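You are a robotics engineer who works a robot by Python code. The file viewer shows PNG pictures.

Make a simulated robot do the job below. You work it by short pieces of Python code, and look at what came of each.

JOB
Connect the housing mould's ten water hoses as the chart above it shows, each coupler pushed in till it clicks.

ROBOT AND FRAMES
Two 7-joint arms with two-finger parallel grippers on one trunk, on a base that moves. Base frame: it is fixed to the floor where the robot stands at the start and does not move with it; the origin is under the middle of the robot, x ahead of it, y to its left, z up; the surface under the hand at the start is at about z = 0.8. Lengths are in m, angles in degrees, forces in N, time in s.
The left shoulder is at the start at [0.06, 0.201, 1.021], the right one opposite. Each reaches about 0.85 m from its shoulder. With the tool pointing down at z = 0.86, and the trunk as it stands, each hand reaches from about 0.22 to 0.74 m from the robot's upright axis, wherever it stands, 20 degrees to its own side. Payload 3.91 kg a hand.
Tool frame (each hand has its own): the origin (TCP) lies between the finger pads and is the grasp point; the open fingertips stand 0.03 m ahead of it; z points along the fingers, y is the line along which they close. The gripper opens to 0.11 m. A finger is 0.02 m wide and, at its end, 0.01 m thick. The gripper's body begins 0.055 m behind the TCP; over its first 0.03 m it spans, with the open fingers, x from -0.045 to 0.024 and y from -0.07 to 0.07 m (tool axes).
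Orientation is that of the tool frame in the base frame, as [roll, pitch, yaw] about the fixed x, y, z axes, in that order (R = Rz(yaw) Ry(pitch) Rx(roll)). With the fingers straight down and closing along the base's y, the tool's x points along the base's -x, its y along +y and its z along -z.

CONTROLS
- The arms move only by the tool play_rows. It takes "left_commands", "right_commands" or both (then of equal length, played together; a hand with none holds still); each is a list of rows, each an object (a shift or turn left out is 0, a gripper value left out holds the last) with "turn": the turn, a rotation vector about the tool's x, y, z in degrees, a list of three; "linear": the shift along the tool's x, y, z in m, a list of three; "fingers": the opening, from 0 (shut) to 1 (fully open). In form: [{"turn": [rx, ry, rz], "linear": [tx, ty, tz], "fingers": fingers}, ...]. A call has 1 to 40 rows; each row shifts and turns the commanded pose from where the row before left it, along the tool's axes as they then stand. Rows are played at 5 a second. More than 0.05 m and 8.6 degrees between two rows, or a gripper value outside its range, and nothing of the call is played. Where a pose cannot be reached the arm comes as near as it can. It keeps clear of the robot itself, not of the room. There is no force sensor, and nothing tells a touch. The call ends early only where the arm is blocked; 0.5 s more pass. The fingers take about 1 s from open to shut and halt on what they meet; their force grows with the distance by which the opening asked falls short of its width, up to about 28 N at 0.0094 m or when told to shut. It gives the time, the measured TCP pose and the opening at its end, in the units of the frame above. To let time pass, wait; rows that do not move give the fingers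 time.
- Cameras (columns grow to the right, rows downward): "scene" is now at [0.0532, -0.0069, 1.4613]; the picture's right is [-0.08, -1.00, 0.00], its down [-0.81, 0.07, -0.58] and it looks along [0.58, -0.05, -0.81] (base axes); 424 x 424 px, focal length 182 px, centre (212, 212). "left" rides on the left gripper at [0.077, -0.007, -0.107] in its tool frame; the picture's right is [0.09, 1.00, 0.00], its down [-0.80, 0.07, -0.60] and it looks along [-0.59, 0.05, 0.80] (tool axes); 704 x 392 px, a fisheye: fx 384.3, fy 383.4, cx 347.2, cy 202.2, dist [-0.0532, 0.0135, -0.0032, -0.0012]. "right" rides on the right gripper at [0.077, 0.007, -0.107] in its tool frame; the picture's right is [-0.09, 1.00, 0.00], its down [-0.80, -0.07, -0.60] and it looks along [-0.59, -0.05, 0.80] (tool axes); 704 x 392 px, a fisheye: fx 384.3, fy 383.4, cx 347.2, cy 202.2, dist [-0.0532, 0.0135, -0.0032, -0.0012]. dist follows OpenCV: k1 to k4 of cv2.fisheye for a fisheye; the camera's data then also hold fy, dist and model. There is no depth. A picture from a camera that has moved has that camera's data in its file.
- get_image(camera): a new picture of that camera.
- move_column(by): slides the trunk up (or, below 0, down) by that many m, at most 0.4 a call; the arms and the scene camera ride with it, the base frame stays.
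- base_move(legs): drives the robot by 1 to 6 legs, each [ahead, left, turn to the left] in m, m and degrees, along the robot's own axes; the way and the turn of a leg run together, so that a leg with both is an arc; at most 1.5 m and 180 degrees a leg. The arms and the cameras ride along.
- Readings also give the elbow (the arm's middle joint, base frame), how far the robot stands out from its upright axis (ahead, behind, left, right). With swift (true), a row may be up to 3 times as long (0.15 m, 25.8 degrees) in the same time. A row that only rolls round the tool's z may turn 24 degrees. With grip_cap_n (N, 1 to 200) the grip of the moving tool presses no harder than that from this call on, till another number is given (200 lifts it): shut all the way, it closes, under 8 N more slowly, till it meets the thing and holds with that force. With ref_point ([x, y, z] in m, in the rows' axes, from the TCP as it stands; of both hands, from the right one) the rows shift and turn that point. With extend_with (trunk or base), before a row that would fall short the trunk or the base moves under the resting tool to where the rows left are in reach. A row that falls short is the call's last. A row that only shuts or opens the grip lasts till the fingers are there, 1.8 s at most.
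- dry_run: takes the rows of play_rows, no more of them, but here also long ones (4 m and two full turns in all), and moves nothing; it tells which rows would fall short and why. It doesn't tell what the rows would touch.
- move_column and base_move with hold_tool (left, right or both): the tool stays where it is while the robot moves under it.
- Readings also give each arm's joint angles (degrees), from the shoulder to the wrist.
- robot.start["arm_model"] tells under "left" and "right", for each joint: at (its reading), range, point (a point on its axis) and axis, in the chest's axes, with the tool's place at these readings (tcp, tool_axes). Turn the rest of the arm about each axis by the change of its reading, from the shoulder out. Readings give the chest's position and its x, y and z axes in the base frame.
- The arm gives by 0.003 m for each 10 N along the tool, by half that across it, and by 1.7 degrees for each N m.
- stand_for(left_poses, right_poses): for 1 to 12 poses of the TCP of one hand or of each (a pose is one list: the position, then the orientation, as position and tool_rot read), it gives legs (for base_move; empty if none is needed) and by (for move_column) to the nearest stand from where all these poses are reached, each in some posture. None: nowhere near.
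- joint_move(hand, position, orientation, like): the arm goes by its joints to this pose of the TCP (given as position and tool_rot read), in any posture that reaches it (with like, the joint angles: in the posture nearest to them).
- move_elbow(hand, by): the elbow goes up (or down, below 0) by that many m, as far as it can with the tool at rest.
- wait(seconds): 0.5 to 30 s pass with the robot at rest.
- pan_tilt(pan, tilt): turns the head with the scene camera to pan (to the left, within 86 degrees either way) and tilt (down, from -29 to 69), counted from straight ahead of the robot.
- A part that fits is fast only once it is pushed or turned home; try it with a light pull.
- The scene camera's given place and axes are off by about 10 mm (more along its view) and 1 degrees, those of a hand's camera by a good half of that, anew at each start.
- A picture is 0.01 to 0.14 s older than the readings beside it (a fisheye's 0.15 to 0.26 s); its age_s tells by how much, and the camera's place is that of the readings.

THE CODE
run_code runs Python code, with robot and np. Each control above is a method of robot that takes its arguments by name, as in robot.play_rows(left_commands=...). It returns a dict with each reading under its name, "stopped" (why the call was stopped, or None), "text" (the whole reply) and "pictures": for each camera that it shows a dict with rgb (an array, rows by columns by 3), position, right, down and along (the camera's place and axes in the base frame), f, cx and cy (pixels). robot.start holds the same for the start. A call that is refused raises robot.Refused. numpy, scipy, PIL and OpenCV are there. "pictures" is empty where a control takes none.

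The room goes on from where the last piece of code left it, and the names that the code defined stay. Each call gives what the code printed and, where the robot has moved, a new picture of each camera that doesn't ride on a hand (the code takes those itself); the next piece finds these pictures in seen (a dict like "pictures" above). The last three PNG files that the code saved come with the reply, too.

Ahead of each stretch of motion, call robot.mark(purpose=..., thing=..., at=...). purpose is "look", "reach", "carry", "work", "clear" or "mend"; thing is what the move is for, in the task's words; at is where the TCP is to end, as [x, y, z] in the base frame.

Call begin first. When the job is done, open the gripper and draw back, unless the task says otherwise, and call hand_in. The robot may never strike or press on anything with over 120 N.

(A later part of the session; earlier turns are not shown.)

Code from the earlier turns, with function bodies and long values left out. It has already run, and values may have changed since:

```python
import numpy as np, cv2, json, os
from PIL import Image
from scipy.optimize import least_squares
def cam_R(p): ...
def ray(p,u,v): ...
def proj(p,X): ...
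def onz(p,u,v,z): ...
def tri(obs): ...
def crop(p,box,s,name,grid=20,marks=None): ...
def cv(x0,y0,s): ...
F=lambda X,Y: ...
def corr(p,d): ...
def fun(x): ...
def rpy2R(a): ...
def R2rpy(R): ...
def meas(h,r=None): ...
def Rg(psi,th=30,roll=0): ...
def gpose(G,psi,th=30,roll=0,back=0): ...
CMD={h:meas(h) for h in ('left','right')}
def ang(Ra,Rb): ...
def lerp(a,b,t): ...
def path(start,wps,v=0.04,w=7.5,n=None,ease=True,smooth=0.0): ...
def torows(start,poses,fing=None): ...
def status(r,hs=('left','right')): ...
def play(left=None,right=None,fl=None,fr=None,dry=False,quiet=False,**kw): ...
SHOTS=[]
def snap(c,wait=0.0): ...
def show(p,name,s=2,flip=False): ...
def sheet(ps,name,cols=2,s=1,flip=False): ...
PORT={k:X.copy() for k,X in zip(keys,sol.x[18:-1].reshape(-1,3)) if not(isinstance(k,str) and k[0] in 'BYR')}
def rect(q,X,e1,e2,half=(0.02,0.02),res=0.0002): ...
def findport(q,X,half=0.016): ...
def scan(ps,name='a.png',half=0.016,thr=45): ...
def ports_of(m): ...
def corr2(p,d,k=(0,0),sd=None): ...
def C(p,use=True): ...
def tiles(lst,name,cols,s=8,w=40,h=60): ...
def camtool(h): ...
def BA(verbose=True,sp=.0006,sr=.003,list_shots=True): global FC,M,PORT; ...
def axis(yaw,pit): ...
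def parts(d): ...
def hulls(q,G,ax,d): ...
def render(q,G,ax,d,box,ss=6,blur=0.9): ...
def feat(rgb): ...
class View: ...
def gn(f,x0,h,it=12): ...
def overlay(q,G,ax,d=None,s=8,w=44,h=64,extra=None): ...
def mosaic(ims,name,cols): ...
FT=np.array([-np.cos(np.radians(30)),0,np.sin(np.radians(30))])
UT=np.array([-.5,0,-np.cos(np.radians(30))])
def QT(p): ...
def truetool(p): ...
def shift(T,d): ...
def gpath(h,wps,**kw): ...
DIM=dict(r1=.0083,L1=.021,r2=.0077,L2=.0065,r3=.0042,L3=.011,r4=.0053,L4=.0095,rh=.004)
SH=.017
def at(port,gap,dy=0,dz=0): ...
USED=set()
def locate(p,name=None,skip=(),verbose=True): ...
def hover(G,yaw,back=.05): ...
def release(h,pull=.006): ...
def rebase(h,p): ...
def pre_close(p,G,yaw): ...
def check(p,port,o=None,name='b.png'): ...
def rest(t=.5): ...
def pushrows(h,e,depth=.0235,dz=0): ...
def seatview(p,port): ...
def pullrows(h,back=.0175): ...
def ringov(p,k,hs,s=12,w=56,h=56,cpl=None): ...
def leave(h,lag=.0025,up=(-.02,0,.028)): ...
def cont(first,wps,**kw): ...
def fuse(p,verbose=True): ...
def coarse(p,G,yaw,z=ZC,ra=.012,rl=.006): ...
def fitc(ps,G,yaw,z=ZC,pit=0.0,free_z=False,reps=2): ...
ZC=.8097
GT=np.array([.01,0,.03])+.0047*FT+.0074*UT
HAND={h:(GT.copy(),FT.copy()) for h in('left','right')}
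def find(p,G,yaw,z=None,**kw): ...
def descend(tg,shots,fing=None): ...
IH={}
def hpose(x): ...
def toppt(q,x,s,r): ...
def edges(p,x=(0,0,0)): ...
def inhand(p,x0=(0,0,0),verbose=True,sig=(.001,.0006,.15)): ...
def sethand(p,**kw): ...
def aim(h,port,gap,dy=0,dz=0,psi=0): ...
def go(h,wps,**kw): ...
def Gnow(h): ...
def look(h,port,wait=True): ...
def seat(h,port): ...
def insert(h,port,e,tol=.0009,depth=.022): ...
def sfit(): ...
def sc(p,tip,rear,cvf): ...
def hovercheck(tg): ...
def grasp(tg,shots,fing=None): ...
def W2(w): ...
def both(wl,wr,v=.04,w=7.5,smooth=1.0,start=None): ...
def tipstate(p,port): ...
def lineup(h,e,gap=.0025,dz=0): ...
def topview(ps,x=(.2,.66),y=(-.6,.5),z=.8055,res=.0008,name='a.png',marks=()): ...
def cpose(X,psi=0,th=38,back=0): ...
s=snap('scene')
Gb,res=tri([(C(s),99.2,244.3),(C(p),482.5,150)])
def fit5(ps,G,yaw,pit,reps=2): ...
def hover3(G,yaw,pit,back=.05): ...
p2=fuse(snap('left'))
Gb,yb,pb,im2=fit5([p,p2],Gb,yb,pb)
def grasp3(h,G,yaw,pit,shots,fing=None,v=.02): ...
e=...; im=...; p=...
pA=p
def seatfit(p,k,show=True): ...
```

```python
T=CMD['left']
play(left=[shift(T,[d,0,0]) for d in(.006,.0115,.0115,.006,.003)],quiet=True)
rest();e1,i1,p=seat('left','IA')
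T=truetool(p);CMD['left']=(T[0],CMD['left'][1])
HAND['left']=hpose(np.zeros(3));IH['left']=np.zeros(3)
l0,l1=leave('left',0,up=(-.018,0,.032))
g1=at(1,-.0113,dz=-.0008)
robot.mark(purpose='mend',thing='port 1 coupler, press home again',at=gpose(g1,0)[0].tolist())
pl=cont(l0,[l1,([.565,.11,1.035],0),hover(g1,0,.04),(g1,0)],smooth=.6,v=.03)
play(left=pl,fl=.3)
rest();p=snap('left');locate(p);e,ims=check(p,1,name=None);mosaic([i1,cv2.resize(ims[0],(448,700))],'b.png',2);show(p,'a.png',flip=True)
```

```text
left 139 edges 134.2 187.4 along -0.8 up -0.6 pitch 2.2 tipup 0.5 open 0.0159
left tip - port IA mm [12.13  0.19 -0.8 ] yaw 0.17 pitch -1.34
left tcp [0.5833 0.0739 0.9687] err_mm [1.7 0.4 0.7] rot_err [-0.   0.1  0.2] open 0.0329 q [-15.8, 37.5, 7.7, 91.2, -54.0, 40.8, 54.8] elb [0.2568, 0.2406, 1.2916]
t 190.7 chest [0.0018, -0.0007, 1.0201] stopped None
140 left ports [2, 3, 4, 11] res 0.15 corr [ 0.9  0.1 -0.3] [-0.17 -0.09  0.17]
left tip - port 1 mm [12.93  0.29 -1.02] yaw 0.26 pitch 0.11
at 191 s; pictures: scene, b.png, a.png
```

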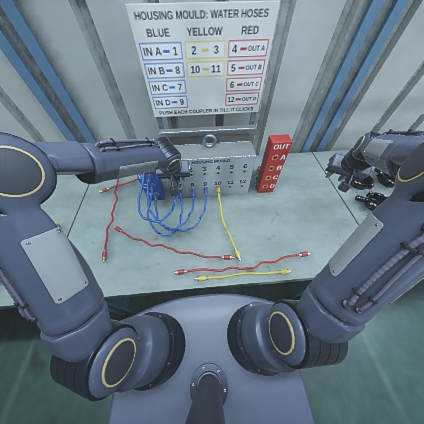

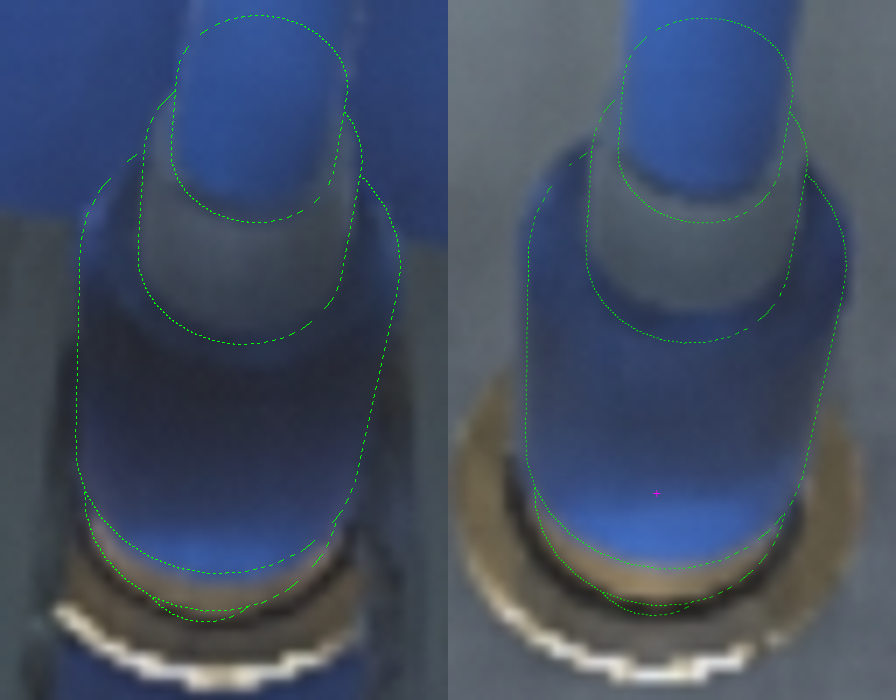

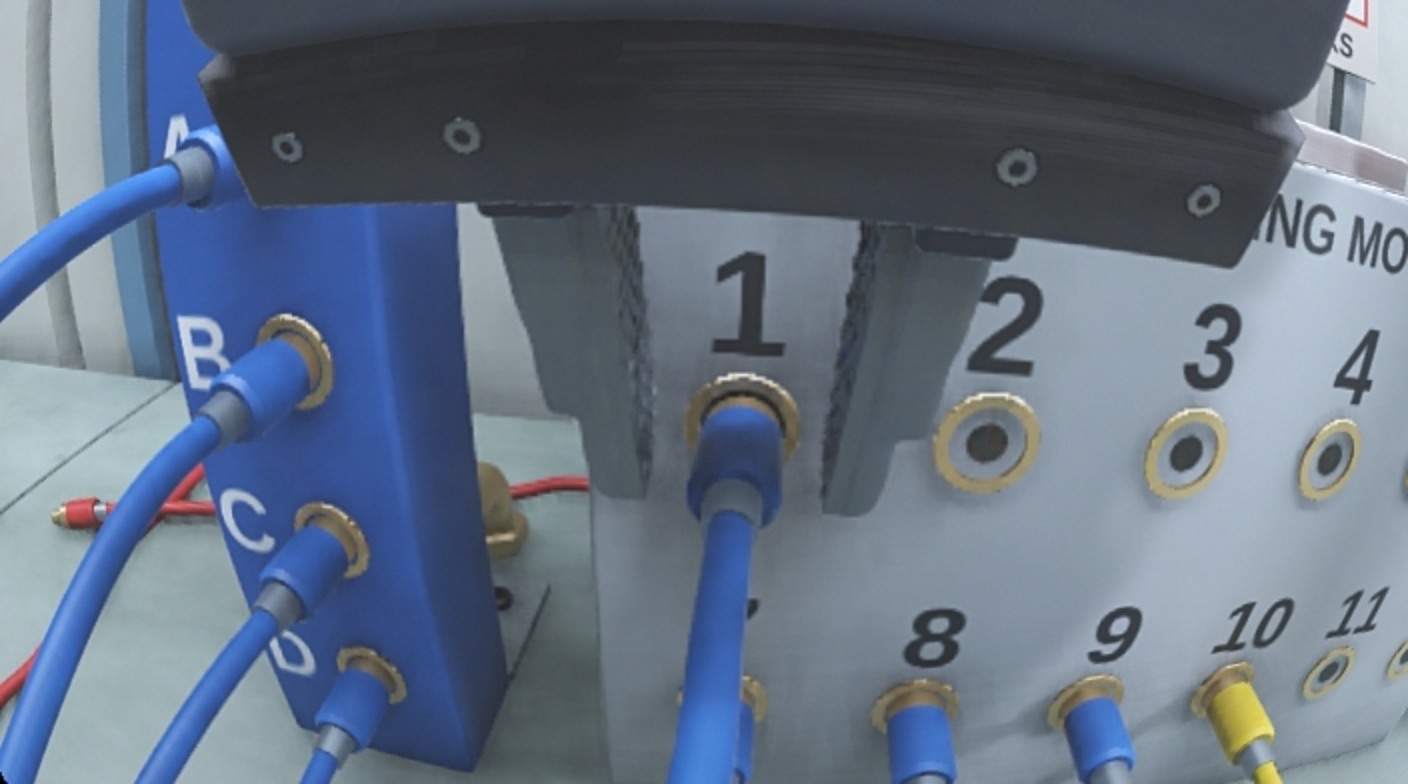

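```python
T=shift(CMD['left'],[-.0015,-.0003,0])
play(left=[T]*4,fl=0,quiet=True)
rest();e0,i0,p=seat('left',1)
play(left=[shift(T,[d,0,0]) for d in(.005,.0105,.0105,.005,.0005)],quiet=True)
rest();e1,i1,p=seat('left',1)
mosaic([i0,i1],'b.png',2)
mosaic([seatfit(SHOTS[140],k) for k in('IB','IC','ID',8,9,10)],'a.png',3)
```

```text
left 141 edges 139.1 190.9 along 0.5 up 0.4 pitch 1.8 tipup 1.3 open 0.0154
left tip - port 1 mm [11.28  0.01 -1.45] yaw 0.16 pitch -0.03
left 142 edges 139.1 190.7 along 0.5 up 0.4 pitch 1.6 tipup 1.1 open 0.0154
left tip - port 1 mm [12.62 -0.08 -1.47] yaw 0.10 pitch 0.11
IB shot 140 depth past nominal 0.8 mm, yaw -1.1 pitch 2.7
IC shot 140 depth past nominal -0.3 mm, yaw 0.9 pitch -0.6
ID shot 140 depth past nominal -1.1 mm, yaw 2.3 pitch -1.2
8 shot 140 depth past nominal 0.4 mm, yaw 0.1 pitch 1.3
9 shot 140 depth past nominal 1.0 mm, yaw 1.4 pitch 2.4
10 shot 140 depth past nominal 2.8 mm, yaw 7.3 pitch 7.6
at 196 s; pictures: scene, b.png, a.png
```

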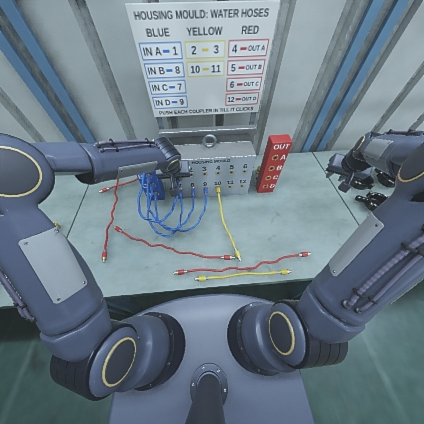

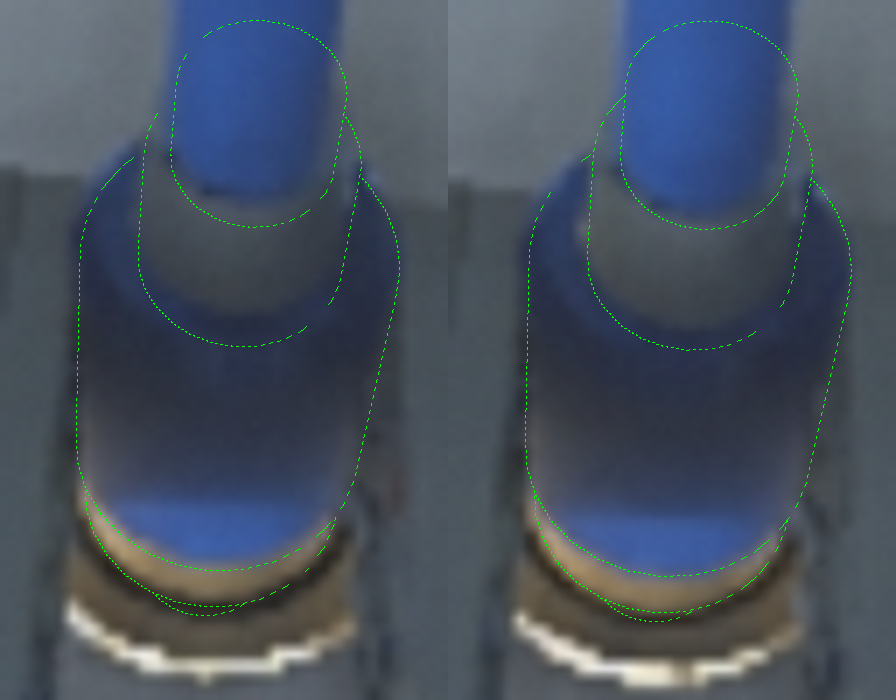

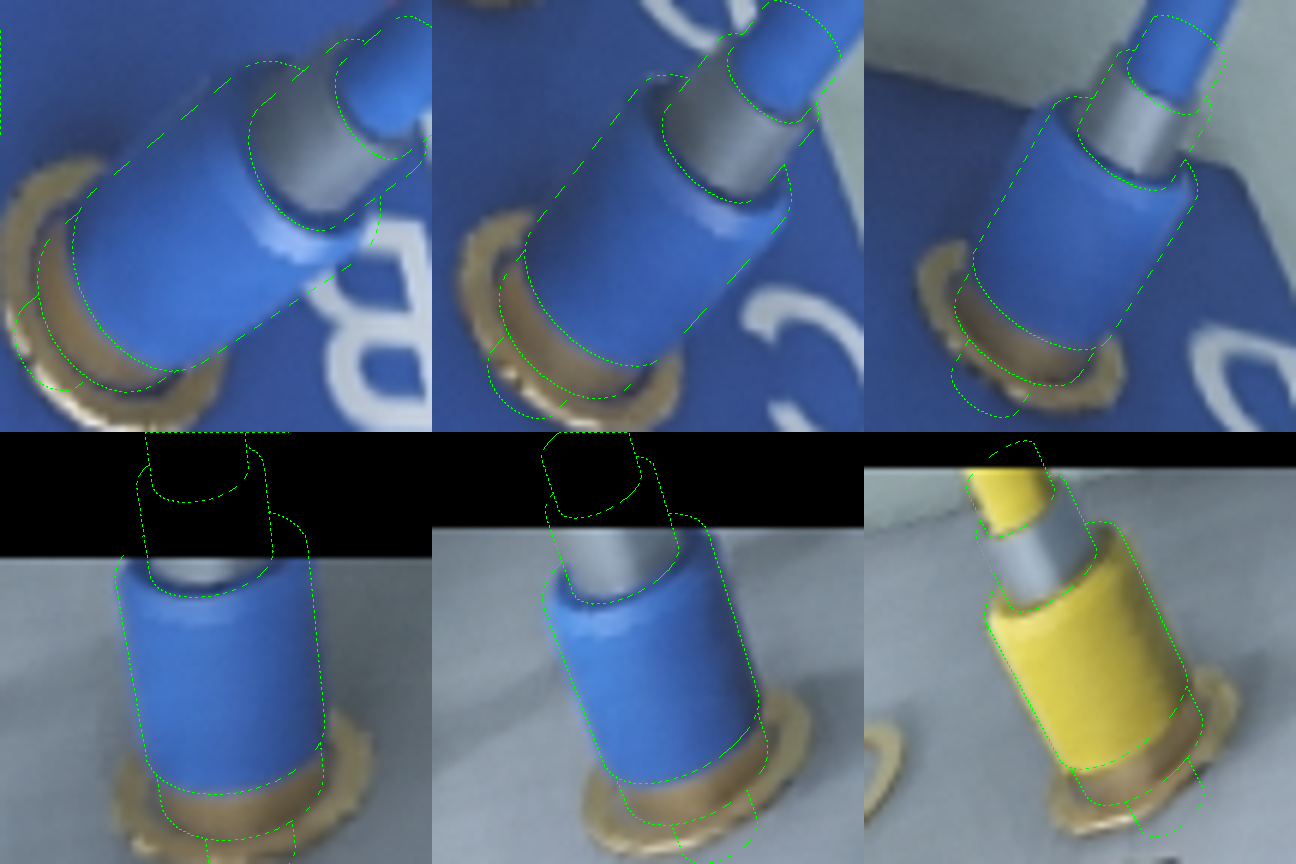

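```python
from scipy.optimize import minimize
def rod(A,ta,B,tb,Lh,ell,N=16,free=False):
    """hose from A (leaving along ta) to B (leaving along tb); ell: gravity bending length"""
    l=Lh/N;t=np.linspace(0,1,N+1)[:,None];A,B,ta,tb=map(np.array,(A,B,ta,tb));k=Lh*.55
    X=(1-t)**3*A+3*t*(1-t)**2*(A+k*ta)+3*t*t*(1-t)*(B+k*tb)+t**3*B if not free else A+t*Lh*(ta+[0,0,-.3])
    def f(x):
        X=np.vstack([A,x.reshape(-1,3)]+([] if free else [B]));d=np.diff(X,axis=0)/l
        dd=np.diff(np.vstack([ta,d]+([] if free else [-tb])),axis=0);w=np.ones(len(dd));w[0]=1.41
        if not free: w[-1]=1.41
        return np.r_[(dd*w[:,None]).ravel()/np.sqrt(2*l),(np.linalg.norm(d,axis=1)-1)*150,np.sqrt((X[1:,2]-.5)*l/ell**3),np.minimum(X[:,2]-.8055,0)*2000]
    x=least_squares(f,(X[1:] if free else X[1:-1]).ravel(),max_nfev=300).x
    return np.vstack([A,x.reshape(-1,3)]+([] if free else [B]))
def loop(k1,k2,ell,Lh=.412): return rod(PORT[k1]-[.036,0,0],[-1,0,-.04],PORT[k2]-[.036,0,0],[-1,0,-.04],Lh,ell)
s=snap('scene');mk=[]
for ell in(.09,.12):
    X=loop('IA',1,ell);print(ell,np.round(X[::2],3).tolist());mk.append(np.vstack([proj(C(s),X),proj(C(s),loop('IC',7,ell))]))
Image.fromarray(np.hstack([np.array(crop(s,(125,160,215,250),7,None,marks=m)) for m in mk])).save('a.png')
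```

```text
0.09 [[0.573, 0.183, 1.005], [0.528, 0.189, 0.983], [0.497, 0.197, 0.943], [0.474, 0.192, 0.898], [0.462, 0.162, 0.859], [0.47, 0.113, 0.854], [0.495, 0.08, 0.885], [0.528, 0.072, 0.923], [0.574, 0.073, 0.945]]
0.12 [[0.573, 0.183, 1.005], [0.524, 0.189, 0.994], [0.479, 0.195, 0.969], [0.442, 0.187, 0.935], [0.424, 0.153, 0.903], [0.44, 0.107, 0.892], [0.479, 0.078, 0.907], [0.524, 0.072, 0.931], [0.574, 0.073, 0.945]]
at 196 s; pictures: a.png
```

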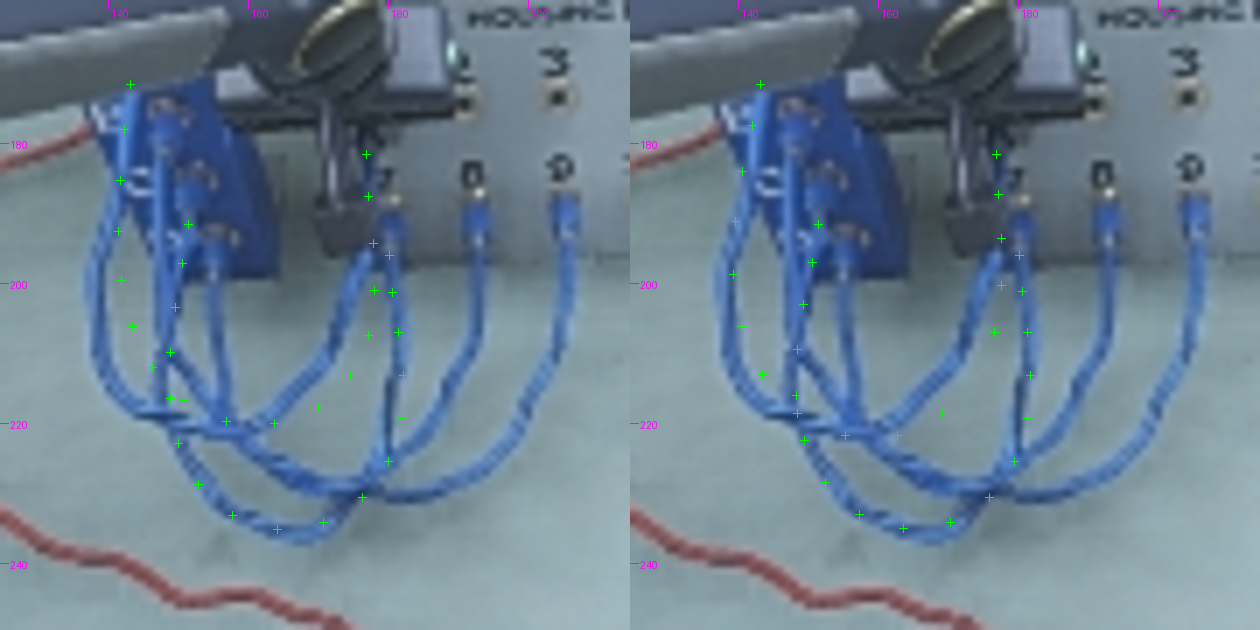

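```python
ELL=.118
def dense(X,n=5): return np.vstack([np.linspace(a,b,n,endpoint=False) for a,b in zip(X,X[1:])]+[X[-1:]])
def withc(X,k1,k2=None): return dense(np.vstack([PORT[k1]-[.004,0,0],X]+([PORT[k2]-[.004,0,0]] if k2 else [])))
HOSES={(a_,b_):withc(loop(a_,b_,ELL),a_,b_) for a_,b_ in(('IA',1),('IB',8),('IC',7),('ID',9))}
def boxd(Pn,lo,hi): return np.linalg.norm(np.maximum(0,np.maximum(np.array(lo)-Pn,Pn-np.array(hi))),axis=-1)
def gparts(w): return {'finger':[([-.01,s*w/2 if s>0 else -w/2-.011,.012],[.01,w/2+.011 if s>0 else -w/2,.03]) for s in(1,-1)]+[([-.012,w/2 if s>0 else -w/2-.02,-.055],[.012,w/2+.02 if s>0 else -w/2,.012]) for s in(1,-1)],
   'body':[([-.045,-.07,-.115],[.024,.07,-.055])],'wrist':[([-.045,-.045,-.25],[.045,.045,-.115])],'cam':[([.06,-.025,-.15],[.115,.025,-.09]),([.04,-.015,-.19],[.09,.015,-.13])]}
WALLS=[([.61,-.232,.8],[.78,.11,1.015]),([.609,.157,.8],[.68,.232,1.075]),([.61,-.355,.8],[.68,-.279,1.075])]
def clear(poses,w=.036,skip=(),extra=None):
    H=dict(HOSES);H.update(extra or {});out={}
    ps=[lerp(a,b,t) for a,b in zip(poses,poses[1:]) for t in(0,.33,.67)]+[poses[-1]]
    for i,(p,R) in enumerate(ps):
        for nm,bs in gparts(w).items():
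            for k,X in H.items():
                if k in skip: continue
                d=min(boxd((X-p)@R,*b).min() for b in bs)-.004
                if d<out.get((nm,k),(9,))[0]: out[(nm,k)]=(d,i//3)
            cs=np.array([[x,y,z] for b in bs for x in(b[0][0],b[1][0]) for y in np.linspace(b[0][1],b[1][1],4) for z in np.linspace(b[0][2],b[1][2],3)])@R.T+p
            d=min(boxd(cs,*b).min() for b in WALLS)
            if d<out.get((nm,'wall'),(9,))[0]: out[(nm,'wall')]=(d,i//3)
    print('; '.join(f'{k[0]}-{k[1]} {v[0]*1e3:.0f}mm@{v[1]}' for k,v in sorted(out.items(),key=lambda t:t[1][0])[:6]),'of',len(poses))
USED.add('IA')
p=SHOTS[-2];T=truetool(p);CMD['left']=(T[0],CMD['left'][1])
g,y,im=fitc([SHOTS[132]],[.4647,.3335],54,z=ZC);tg={'left':(g,y)}
l0,l1=leave('left',0,up=(-.018,0,.032))
pl=cont(l0,[l1,([.53,.10,1.04],5),([.48,.22,1.05],25),([.445,.32,.98],48),([.445,.315,.89],y),hover(g,y)],smooth=1,v=.046)
clear(pl[5:]+[gpose(g,y)])
```

```text
fit [0.4648 0.333  0.8097] yaw 54.2 pitch 0.0 rms 1.03
body-('IA', 1) 6mm@10; wrist-('IA', 1) 20mm@11; cam-('IA', 1) 37mm@10; body-('IB', 8) 38mm@10; body-('IC', 7) 41mm@11; cam-('IC', 7) 44mm@11 of 12
at 196 s; pictures: none, as the robot has not moved
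```

```python
clear([gpose(*hover(g,y)),gpose(g,y)])
hv=(g+[-.012,-.008,.04],y)
pl=cont(l0,[l1,([.53,.10,1.04],5),([.49,.22,1.05],20),([.44,.37,1.0],45),([.435,.36,.88],y),hv],smooth=1,v=.046)
clear(pl[5:]+[gpose(g,y)])
clear([pl[-1],gpose(g,y)])
print(proj(QT(p),GT+Rg(y).T@(g-hv[0])))
```

```text
body-('IA', 1) 6mm@0; wrist-('IA', 1) 20mm@1; cam-('IA', 1) 37mm@0; body-('IB', 8) 38mm@0; body-('IC', 7) 41mm@1; cam-('IC', 7) 44mm@1 of 2
body-('IA', 1) 16mm@11; wrist-('IA', 1) 20mm@12; cam-('IA', 1) 37mm@12; body-('IB', 8) 38mm@12; body-('IC', 7) 41mm@12; finger-('IA', 1) 44mm@1 of 13
body-('IA', 1) 16mm@0; wrist-('IA', 1) 20mm@1; cam-('IA', 1) 37mm@1; body-('IB', 8) 38mm@1; body-('IC', 7) 41mm@1; cam-('IC', 7) 44mm@1 of 2
[327.5542  98.8421]
at 196 s; pictures: none, as the robot has not moved
```

```python
hv=(g+[-.012,-.004,.034],y)
pl=cont(l0,[l1,([.53,.10,1.04],5),([.49,.22,1.05],20),([.435,.37,1.0],42),([.435,.36,.875],y-3),hv],smooth=1,v=.046)
clear(pl[5:]+[gpose(g,y)])
robot.mark(purpose='reach',thing='red hose for 12 - OUT D, left coupler',at=gpose(g,y)[0].tolist())
play(left=pl,fl=[.3]*8+[.34])
a=hovercheck(tg)
```

```text
body-('IA', 1) 18mm@11; wrist-('IA', 1) 20mm@12; cam-('IA', 1) 37mm@12; body-('IB', 8) 38mm@12; body-('IC', 7) 41mm@12; finger-('IA', 1) 44mm@1 of 13
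left tcp [0.4449 0.3201 0.8666] err_mm [-1.4  0.1 -0.7] rot_err [0.05 0.07 0.06] open 0.0372 q [-4.5, 27.9, -10.8, 120.0, -80.8, 36.6, 117.0] elb [0.2185, 0.2951, 1.3058]
t 200.7 chest [0.0008, -0.0003, 1.0202] stopped None
no ports seen
  cam-cmd [-2.  -0.2  0.5] read-cmd [-1.4  0.1 -0.7]
fit [0.4647 0.3318 0.8097] yaw 54.5 pitch 0.0 rms 1.30
at 201 s; pictures: scene, a.png, b.png
```

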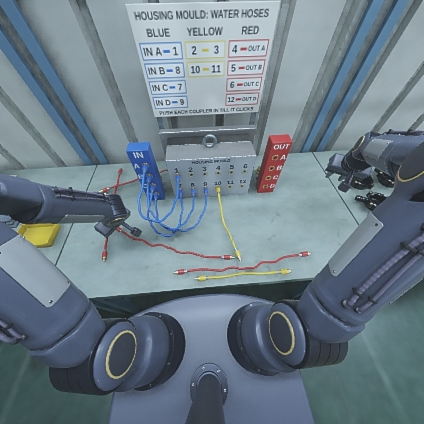

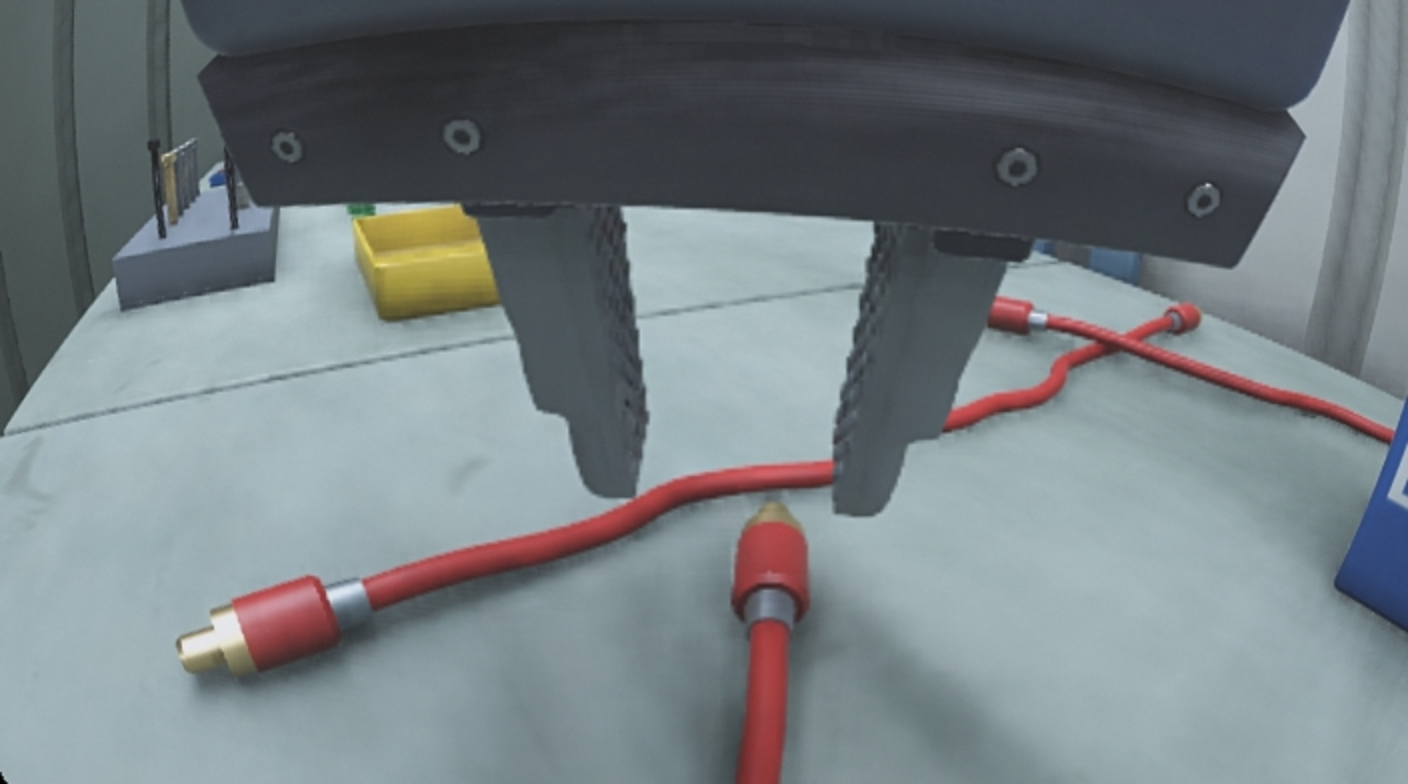

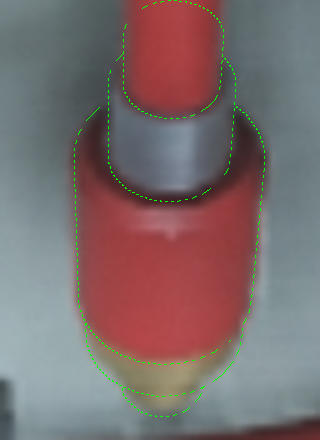

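```python
a=grasp(tg,a)
if a:
    gl=Gnow('left')
    tg={'right':(np.array([.318,-.134,ZC]),-165)}
    pl=go('left',[(gl+[-.003,.008,.025],56),([.44,.395,.835],66)],v=.03,smooth=.7)
    pr=go('right',[([.40,-.33,.93],-95),hover(*tg['right'])],smooth=1.5,v=.046,w=8.3)
    clear(pr+[gpose(*tg['right'])])
    robot.mark(purpose='reach',thing='free yellow coupler; left hand draws the red hose clear',at=gpose(*tg['right'])[0].tolist())
    play(pl,pr,fr=.34)
    a=hovercheck(tg)
```

```text
no ports seen
  cam-cmd [-0.3 -0.3  1.2] read-cmd [-1.8 -0.3  1.7]
fit [0.4642 0.3313 0.8097] yaw 54.3 pitch 0.0 rms 1.99
left 145 edges 135.9 185.4 along -0.7 up -1.1 pitch -0.9 tipup -1.6 open 0.0372
left coupler - grip: along -0.3 across -0.3 up -1.0
left 146 edges 139.0 187.4 along -0.4 up -0.3 pitch -1.5 tipup -1.0 open 0.0151
cam-('ID', 9) 57mm@18; cam-wall 81mm@15; body-wall 94mm@2; cam-('IB', 8) 102mm@17; wrist-wall 103mm@16; wrist-('ID', 9) 113mm@18 of 19
left tcp [0.4359 0.3863 0.8594] err_mm [0.4 1.4 0.8] rot_err [-0.04 -0.08 -0.15] open 0.0151 q [2.4, 28.2, -13.2, 116.2, -78.0, 36.2, 117.1] elb [0.218, 0.3093, 1.3014]
right tcp [ 0.3525 -0.1251  0.8732] err_mm [-0.3 -0.4 -3.4] rot_err [ 0.11 -0.07  0.45] open 0.037 q [-61.2, 71.8, -72.5, 103.4, 36.3, 81.7, 143.2] elb [0.2151, 0.0268, 1.214]
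t 208.6 chest [0.0016, 0.0005, 1.0196] stopped None
no ports seen
  cam-cmd [-0.4 -1.4 -1.2] read-cmd [-0.5 -0.4 -3.2]
fit [ 0.3129 -0.134   0.8097] yaw -163.7 pitch 0.0 rms 1.68
at 209 s; pictures: scene, a.png, b.png
```

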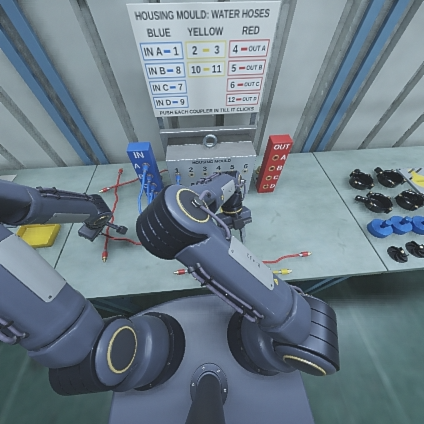

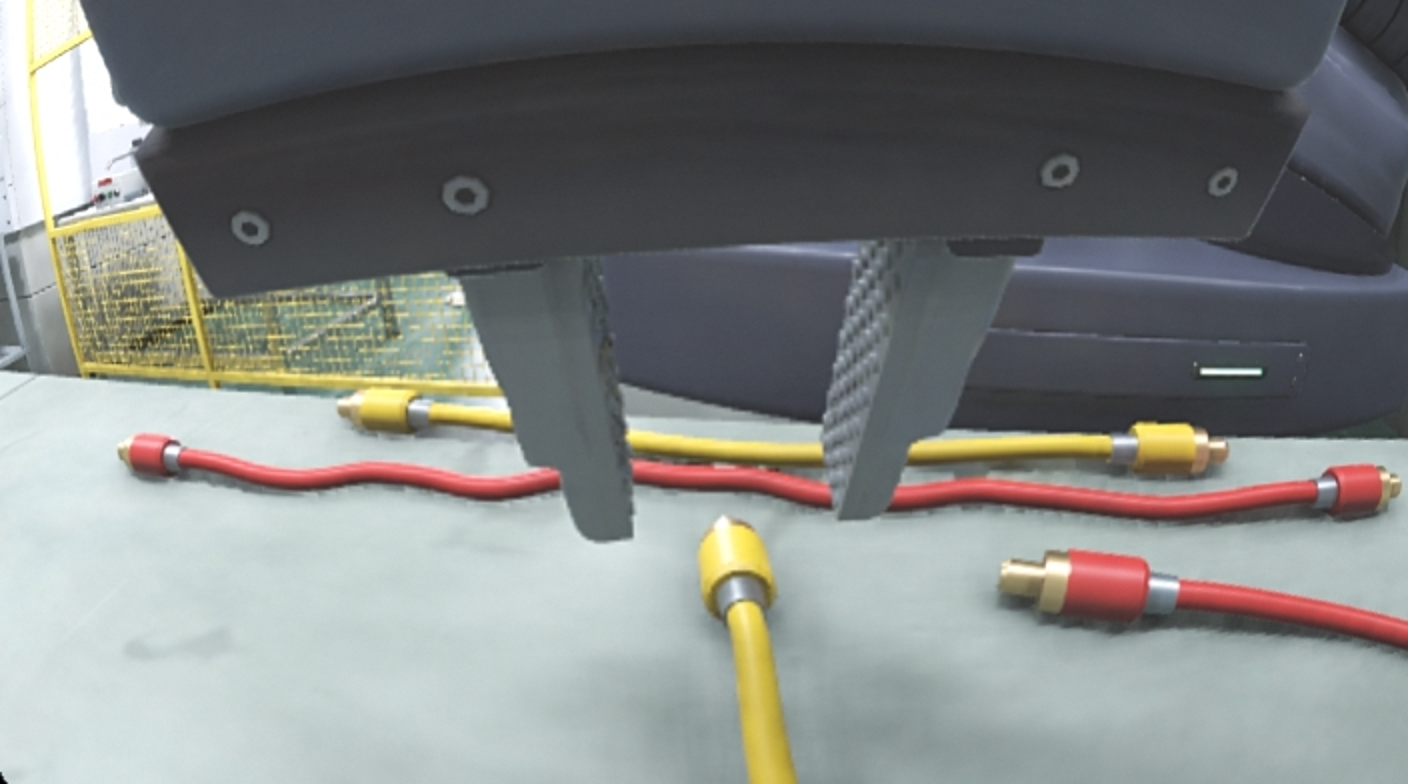

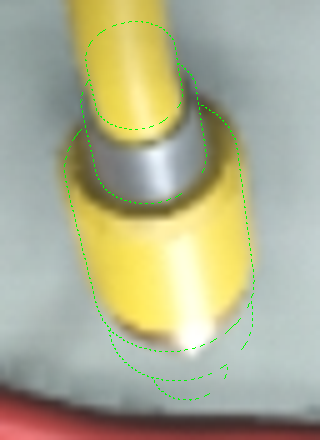

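```python
ZT=.8015
def zrest(p):
    s=np.sin(-p);c=np.cos(p);return ZT+max(.017*s+.0077*c,.027*s+.004*c,.0105*s+.0082*c,-.0095*s+.0082*c)
def fit4(ps,G,yaw,pit=0,reps=2):
    x=np.r_[G[0],G[1],np.radians([yaw,pit])];un=lambda x:(np.array([x[0],x[1],zrest(x[3])]),axis(x[2],x[3]))
    for rep in range(reps):
        V=[View(C(p),*un(x),DIM) for p in ps]
        x,r=gn(lambda x:np.concatenate([v.res(*un(x),DIM) for v in V]),x,[3e-4,3e-4,.02,.02],it=8)
    G,ax=un(x);print('fit4',G,np.degrees(x[2:]),'rms %.2f'%np.sqrt((r**2).mean()))
    return G,np.degrees(x[2]),np.degrees(x[3]),[overlay(v.q,G,ax,w=64,h=88,s=5) for v in V]
Gy,yy,py,im=fit4(a,np.array([.317,-.133]),-164,-8);mosaic(im,'b.png',1)
pr=gpath('right',[(Gy,yy,30+py)],v=.02)
pr2=cont([pr[-1]],[(Gy+[.004,-.006,.03],yy+6,26),([.37,-.215,.86],-105),([.47,-.225,.875],-45),([.53,-.165,.87],-10),aim('right',11,.03),aim('right',11,-.02)],smooth=1,w=8)
_=play(right=pr+pr2[1:],dry=True);clear(pr2)
```

```text
fit4 [ 0.3178 -0.1328  0.8119] [-164.586    -9.5227] rms 1.33
every row is in reach
finger-wall 0mm@24; body-wall 8mm@24; wrist-wall 38mm@24; finger-('ID', 9) 66mm@23; body-('ID', 9) 70mm@24; cam-('ID', 9) 74mm@0 of 25
at 209 s; pictures: scene, b.png
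```

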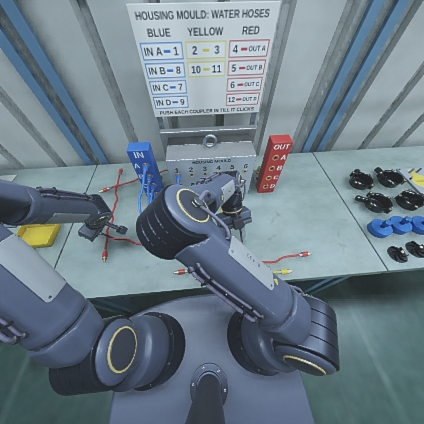

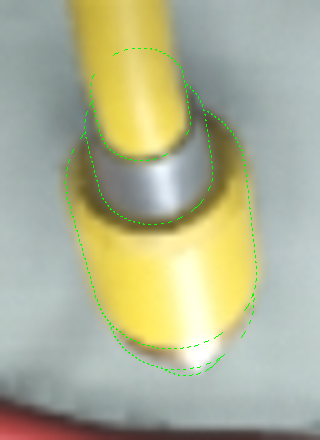

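```python
p=grasp3('right',Gy,yy,py,a)
if p:
    g0=Gnow('right')
    robot.mark(purpose='carry',thing='yellow coupler to port 11',at=aim('right',11,.012)[0].tolist())
    pr=go('right',[(g0+[.012,-.010,.025],yy+7,26),([.378,-.215,.86],-107),([.47,-.228,.87],-48),([.53,-.17,.868],-10),aim('right',11,.028),aim('right',11,.012)],smooth=1,w=8)
    play(right=pr)
    p,e,im=look('right',11);show(p,'a.png',flip=True);mosaic([im],'c.png',1)
```

```text
no ports seen
  cam-cmd [ 0.3  0.3 -0.3] read-cmd [ 0.4 -0.2  0.7]
right 148 edges 125.4 176.5 along -0.7 up -0.4 pitch -2.5 tipup -1.6 open 0.037
fit5 [ 0.3176 -0.1333  0.8113] [-164.3338   -8.3612] rms 1.25
coupler - grip: along 0.5 across 0.4 up -0.6
right 149 edges 128.7 180.0 along 0.6 up 0.4 pitch -1.7 tipup -0.5 open 0.0152
right tcp [ 0.558  -0.142   0.8847] err_mm [ 0.6 -0.2  1.2] rot_err [-0.26  0.06 -0.26] open 0.0152 q [-34.4, 42.7, -32.6, 105.3, -21.5, 9.4, 29.6] elb [0.246, -0.168, 1.2967]
t 217.6 chest [0.0017, 0.0, 1.0196] stopped None
150 right ports [2, 12, 'OD'] res 0.09 corr [0.87 0.35 1.5 ] [-0.02 -0.01 -0.12]
right 150 edges 129.6 180.1 along 0.7 up 0.4 pitch -2.1 tipup -0.6 open 0.0152
right tip - port 11 mm [-11.56  -0.61   0.19] yaw -0.41 pitch -0.70
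at 218 s; pictures: scene, b.png, a.png, c.png
```

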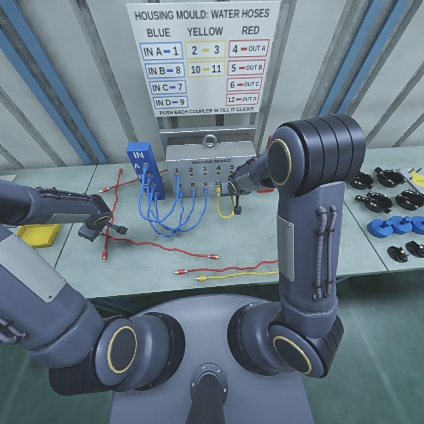

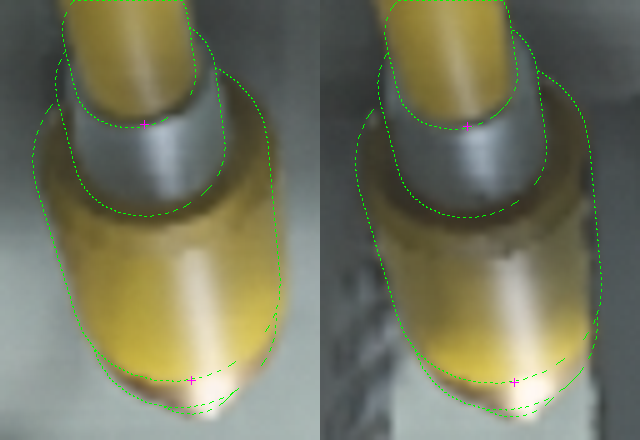

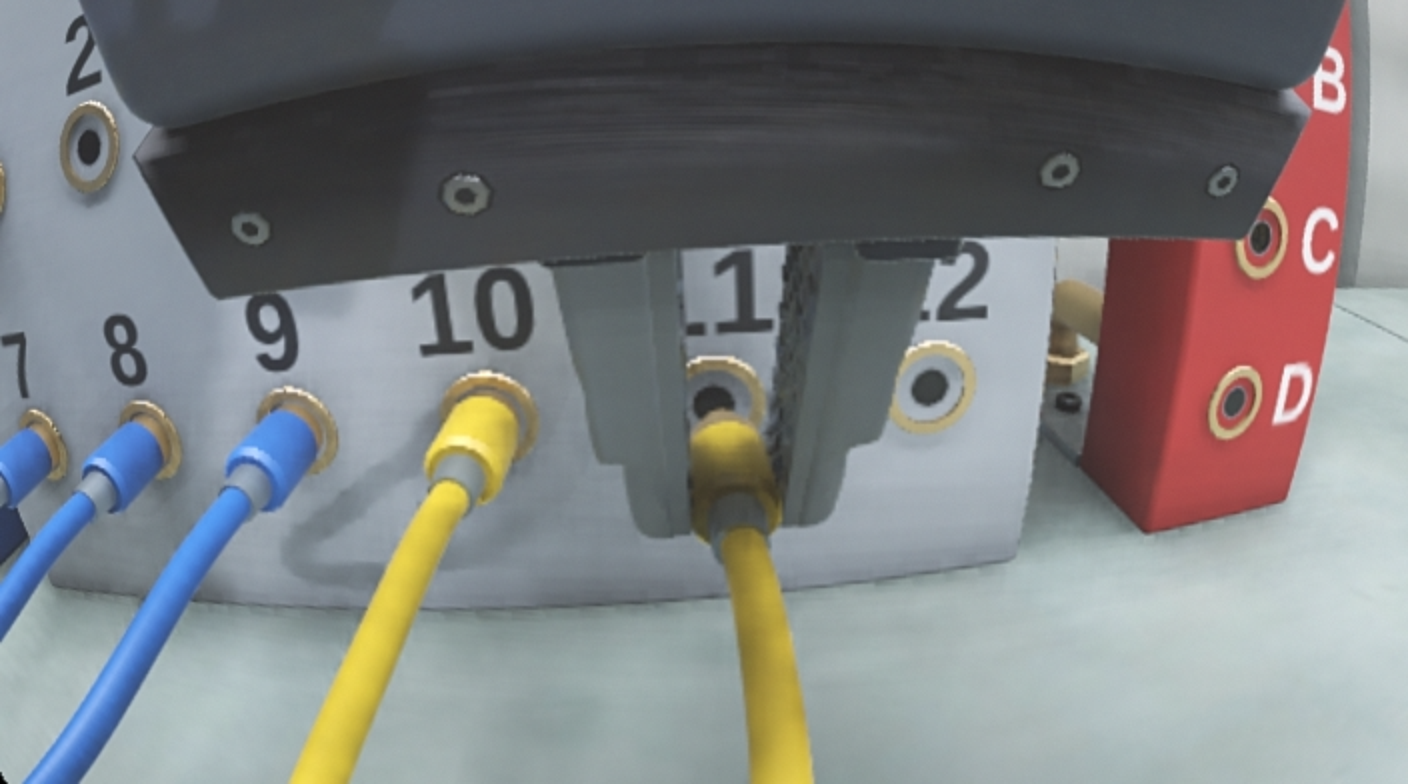

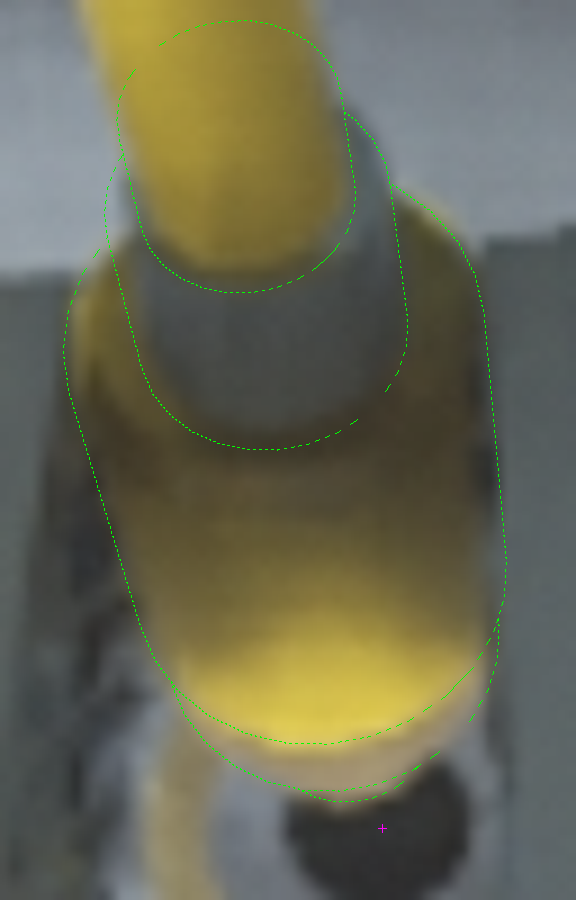

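```python
p11=p
robot.mark(purpose='work',thing='yellow coupler into port 11',at=aim('right',11,-.012)[0].tolist())
insert('right',11,e,tol=.0012)
mosaic([seatfit(p11,k) for k in(10,9,8)],'a.png',3)
s=snap('scene');topview([s],x=(.2,.66),y=(-.5,.5),z=ZC,name='c.png')
```

```text
151 right ports [2, 12, 'OD', 'OC'] res 0.1 corr [-1.73  0.64 -0.09] [-0.01  0.   -0.17]
right 151 edges 129.5 180.2 along 0.7 up 0.4 pitch -2.0 tipup -0.6 open 0.0152
right tip - port 11 mm [-1.84  0.21 -0.77] yaw -0.47 pitch -0.45
right 152 edges 127.5 180.8 along 0.7 up 0.5 pitch 0.0 tipup 0.5 open 0.0152
right tip - port 11 mm [10.34 -0.29 -0.52] yaw -0.45 pitch -2.02
lag 11.7
right 153 edges 127.7 181.0 along 0.7 up 0.5 pitch 0.1 tipup 0.5 open 0.0152
right tip - port 11 mm [10.15 -0.29 -0.3 ] yaw -0.50 pitch -0.46
moved under the pull -0.2 mm
10 shot 150 depth past nominal 2.3 mm, yaw -3.3 pitch 2.3
9 shot 150 depth past nominal 1.4 mm, yaw -1.7 pitch 1.8
8 shot 150 depth past nominal 1.0 mm, yaw -1.5 pitch 2.8
at 222 s; pictures: scene, b.png, a.png, c.png
```

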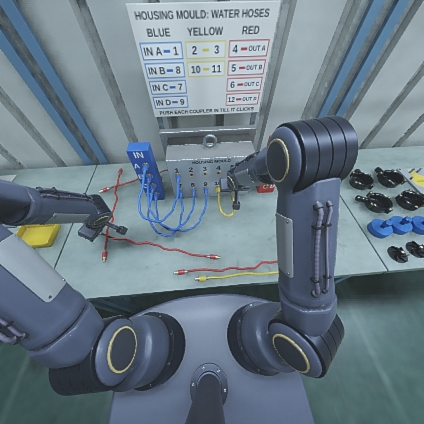

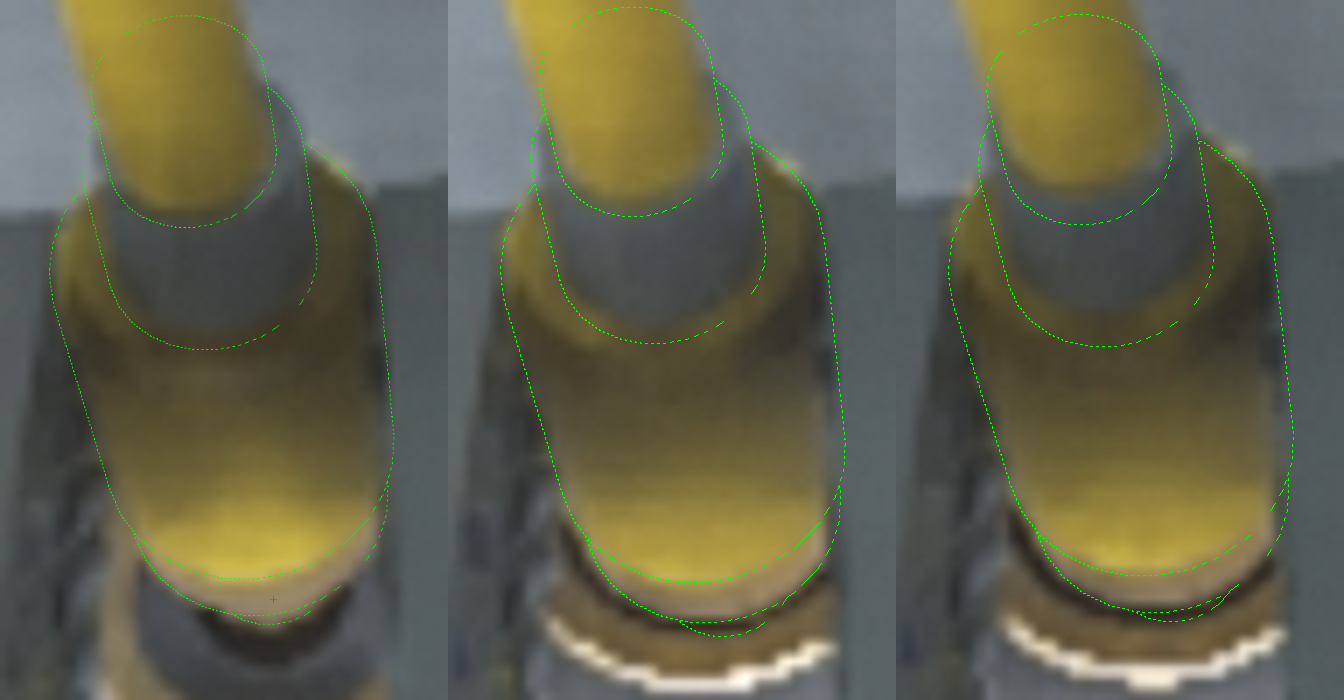

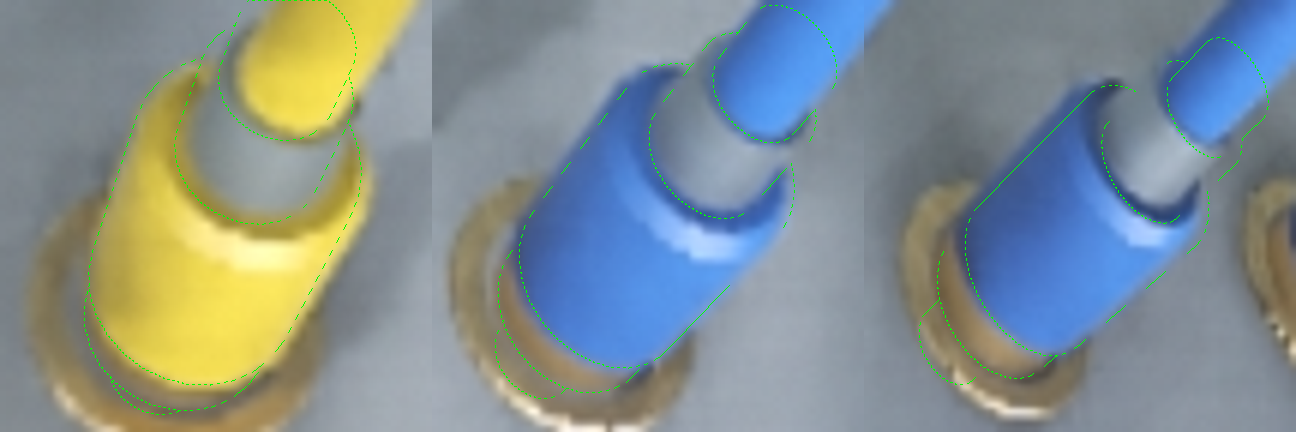

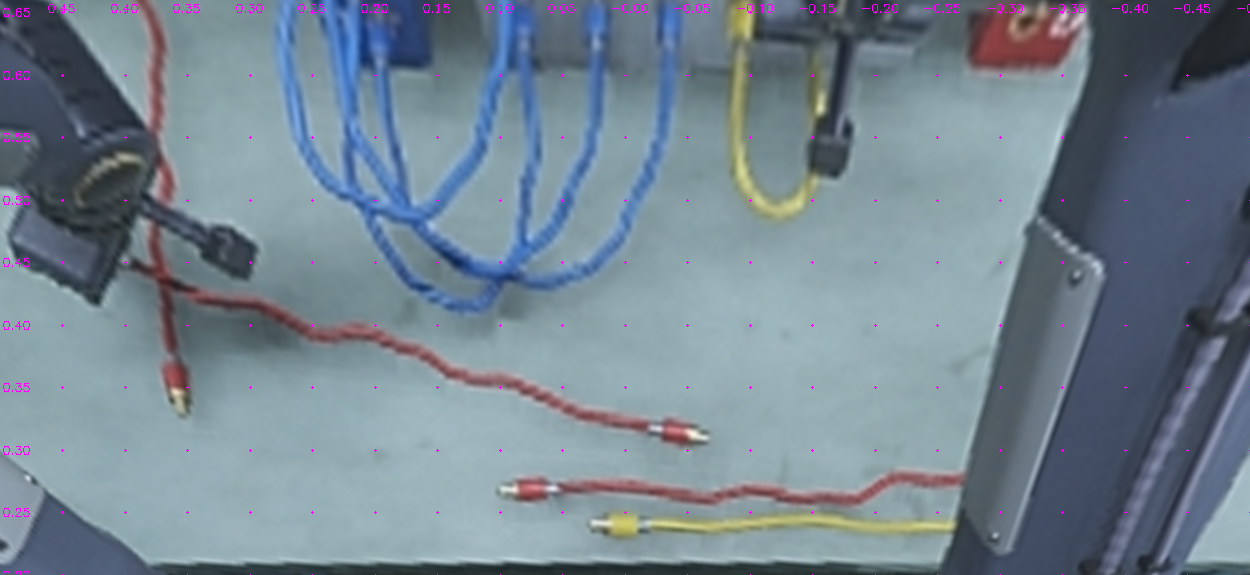

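```python
HOSES[(10,11)]=withc(loop(10,11,ELL,.25),10,11);print(np.round(HOSES[(10,11)][::10],3).tolist())
tg={'right':(np.array([.3145,-.044,ZC]),-100)}
r0,r1=leave('right',.0022)
pr=cont(r0,[r1,([.46,-.15,.925],-30),([.35,-.07,.89],-85),hover(*tg['right'])],smooth=1,w=8)
clear(pr[5:]+[gpose(*tg['right'])])
_=play(right=pr+[gpose(*tg['right'])],dry=True)
```

```text
[[0.606, -0.088, 0.861], [0.558, -0.087, 0.859], [0.528, -0.081, 0.855], [0.498, -0.082, 0.849], [0.474, -0.1, 0.843], [0.474, -0.13, 0.843], [0.498, -0.148, 0.849], [0.528, -0.149, 0.855], [0.558, -0.143, 0.859], [0.606, -0.142, 0.861]]
finger-(10, 11) 40mm@0; cam-('IA', 1) 53mm@12; finger-wall 66mm@0; cam-('IB', 8) 68mm@13; body-wall 71mm@0; cam-('IC', 7) 72mm@13 of 14
every row is in reach
at 222 s; pictures: scene
```

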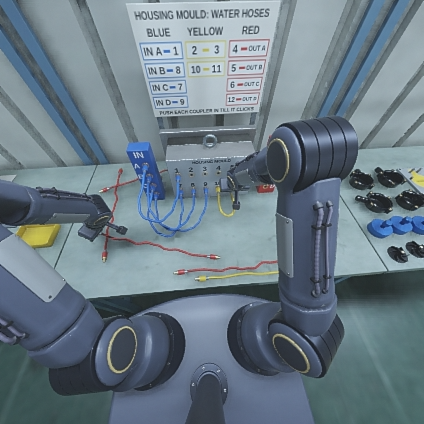

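```python
robot.mark(purpose='reach',thing='red hose for 12 - OUT D, right coupler',at=gpose(*tg['right'])[0].tolist())
play(right=pr,fr=[.3]*8+[.34])
a=hovercheck(tg)
g,y,pt,im=fit4(a,*tg['right'])
```

```text
right tcp [ 0.3235 -0.0087  0.8745] err_mm [ 2.7 -0.2 -2.1] rot_err [-0.52 -0.08  0.1 ] open 0.037 q [-86.0, 72.5, -58.4, 102.6, 21.4, 68.4, 121.1] elb [0.083, 0.0662, 1.2297]
t 226.2 chest [0.0016, 0.001, 1.0205] stopped None
155 right ports [12, 'OD', 'OC', 'OB'] res 0.18 corr [-0.35 -0.72  0.02] [-0.05 -0.01 -0.17]
fit [ 0.3147 -0.0398  0.8097] yaw -101.5 pitch 0.0 rms 1.50
fit4 [ 0.3146 -0.0399  0.8097] [-101.45      0.2517] rms 1.49
at 227 s; pictures: scene, a.png, b.png
```

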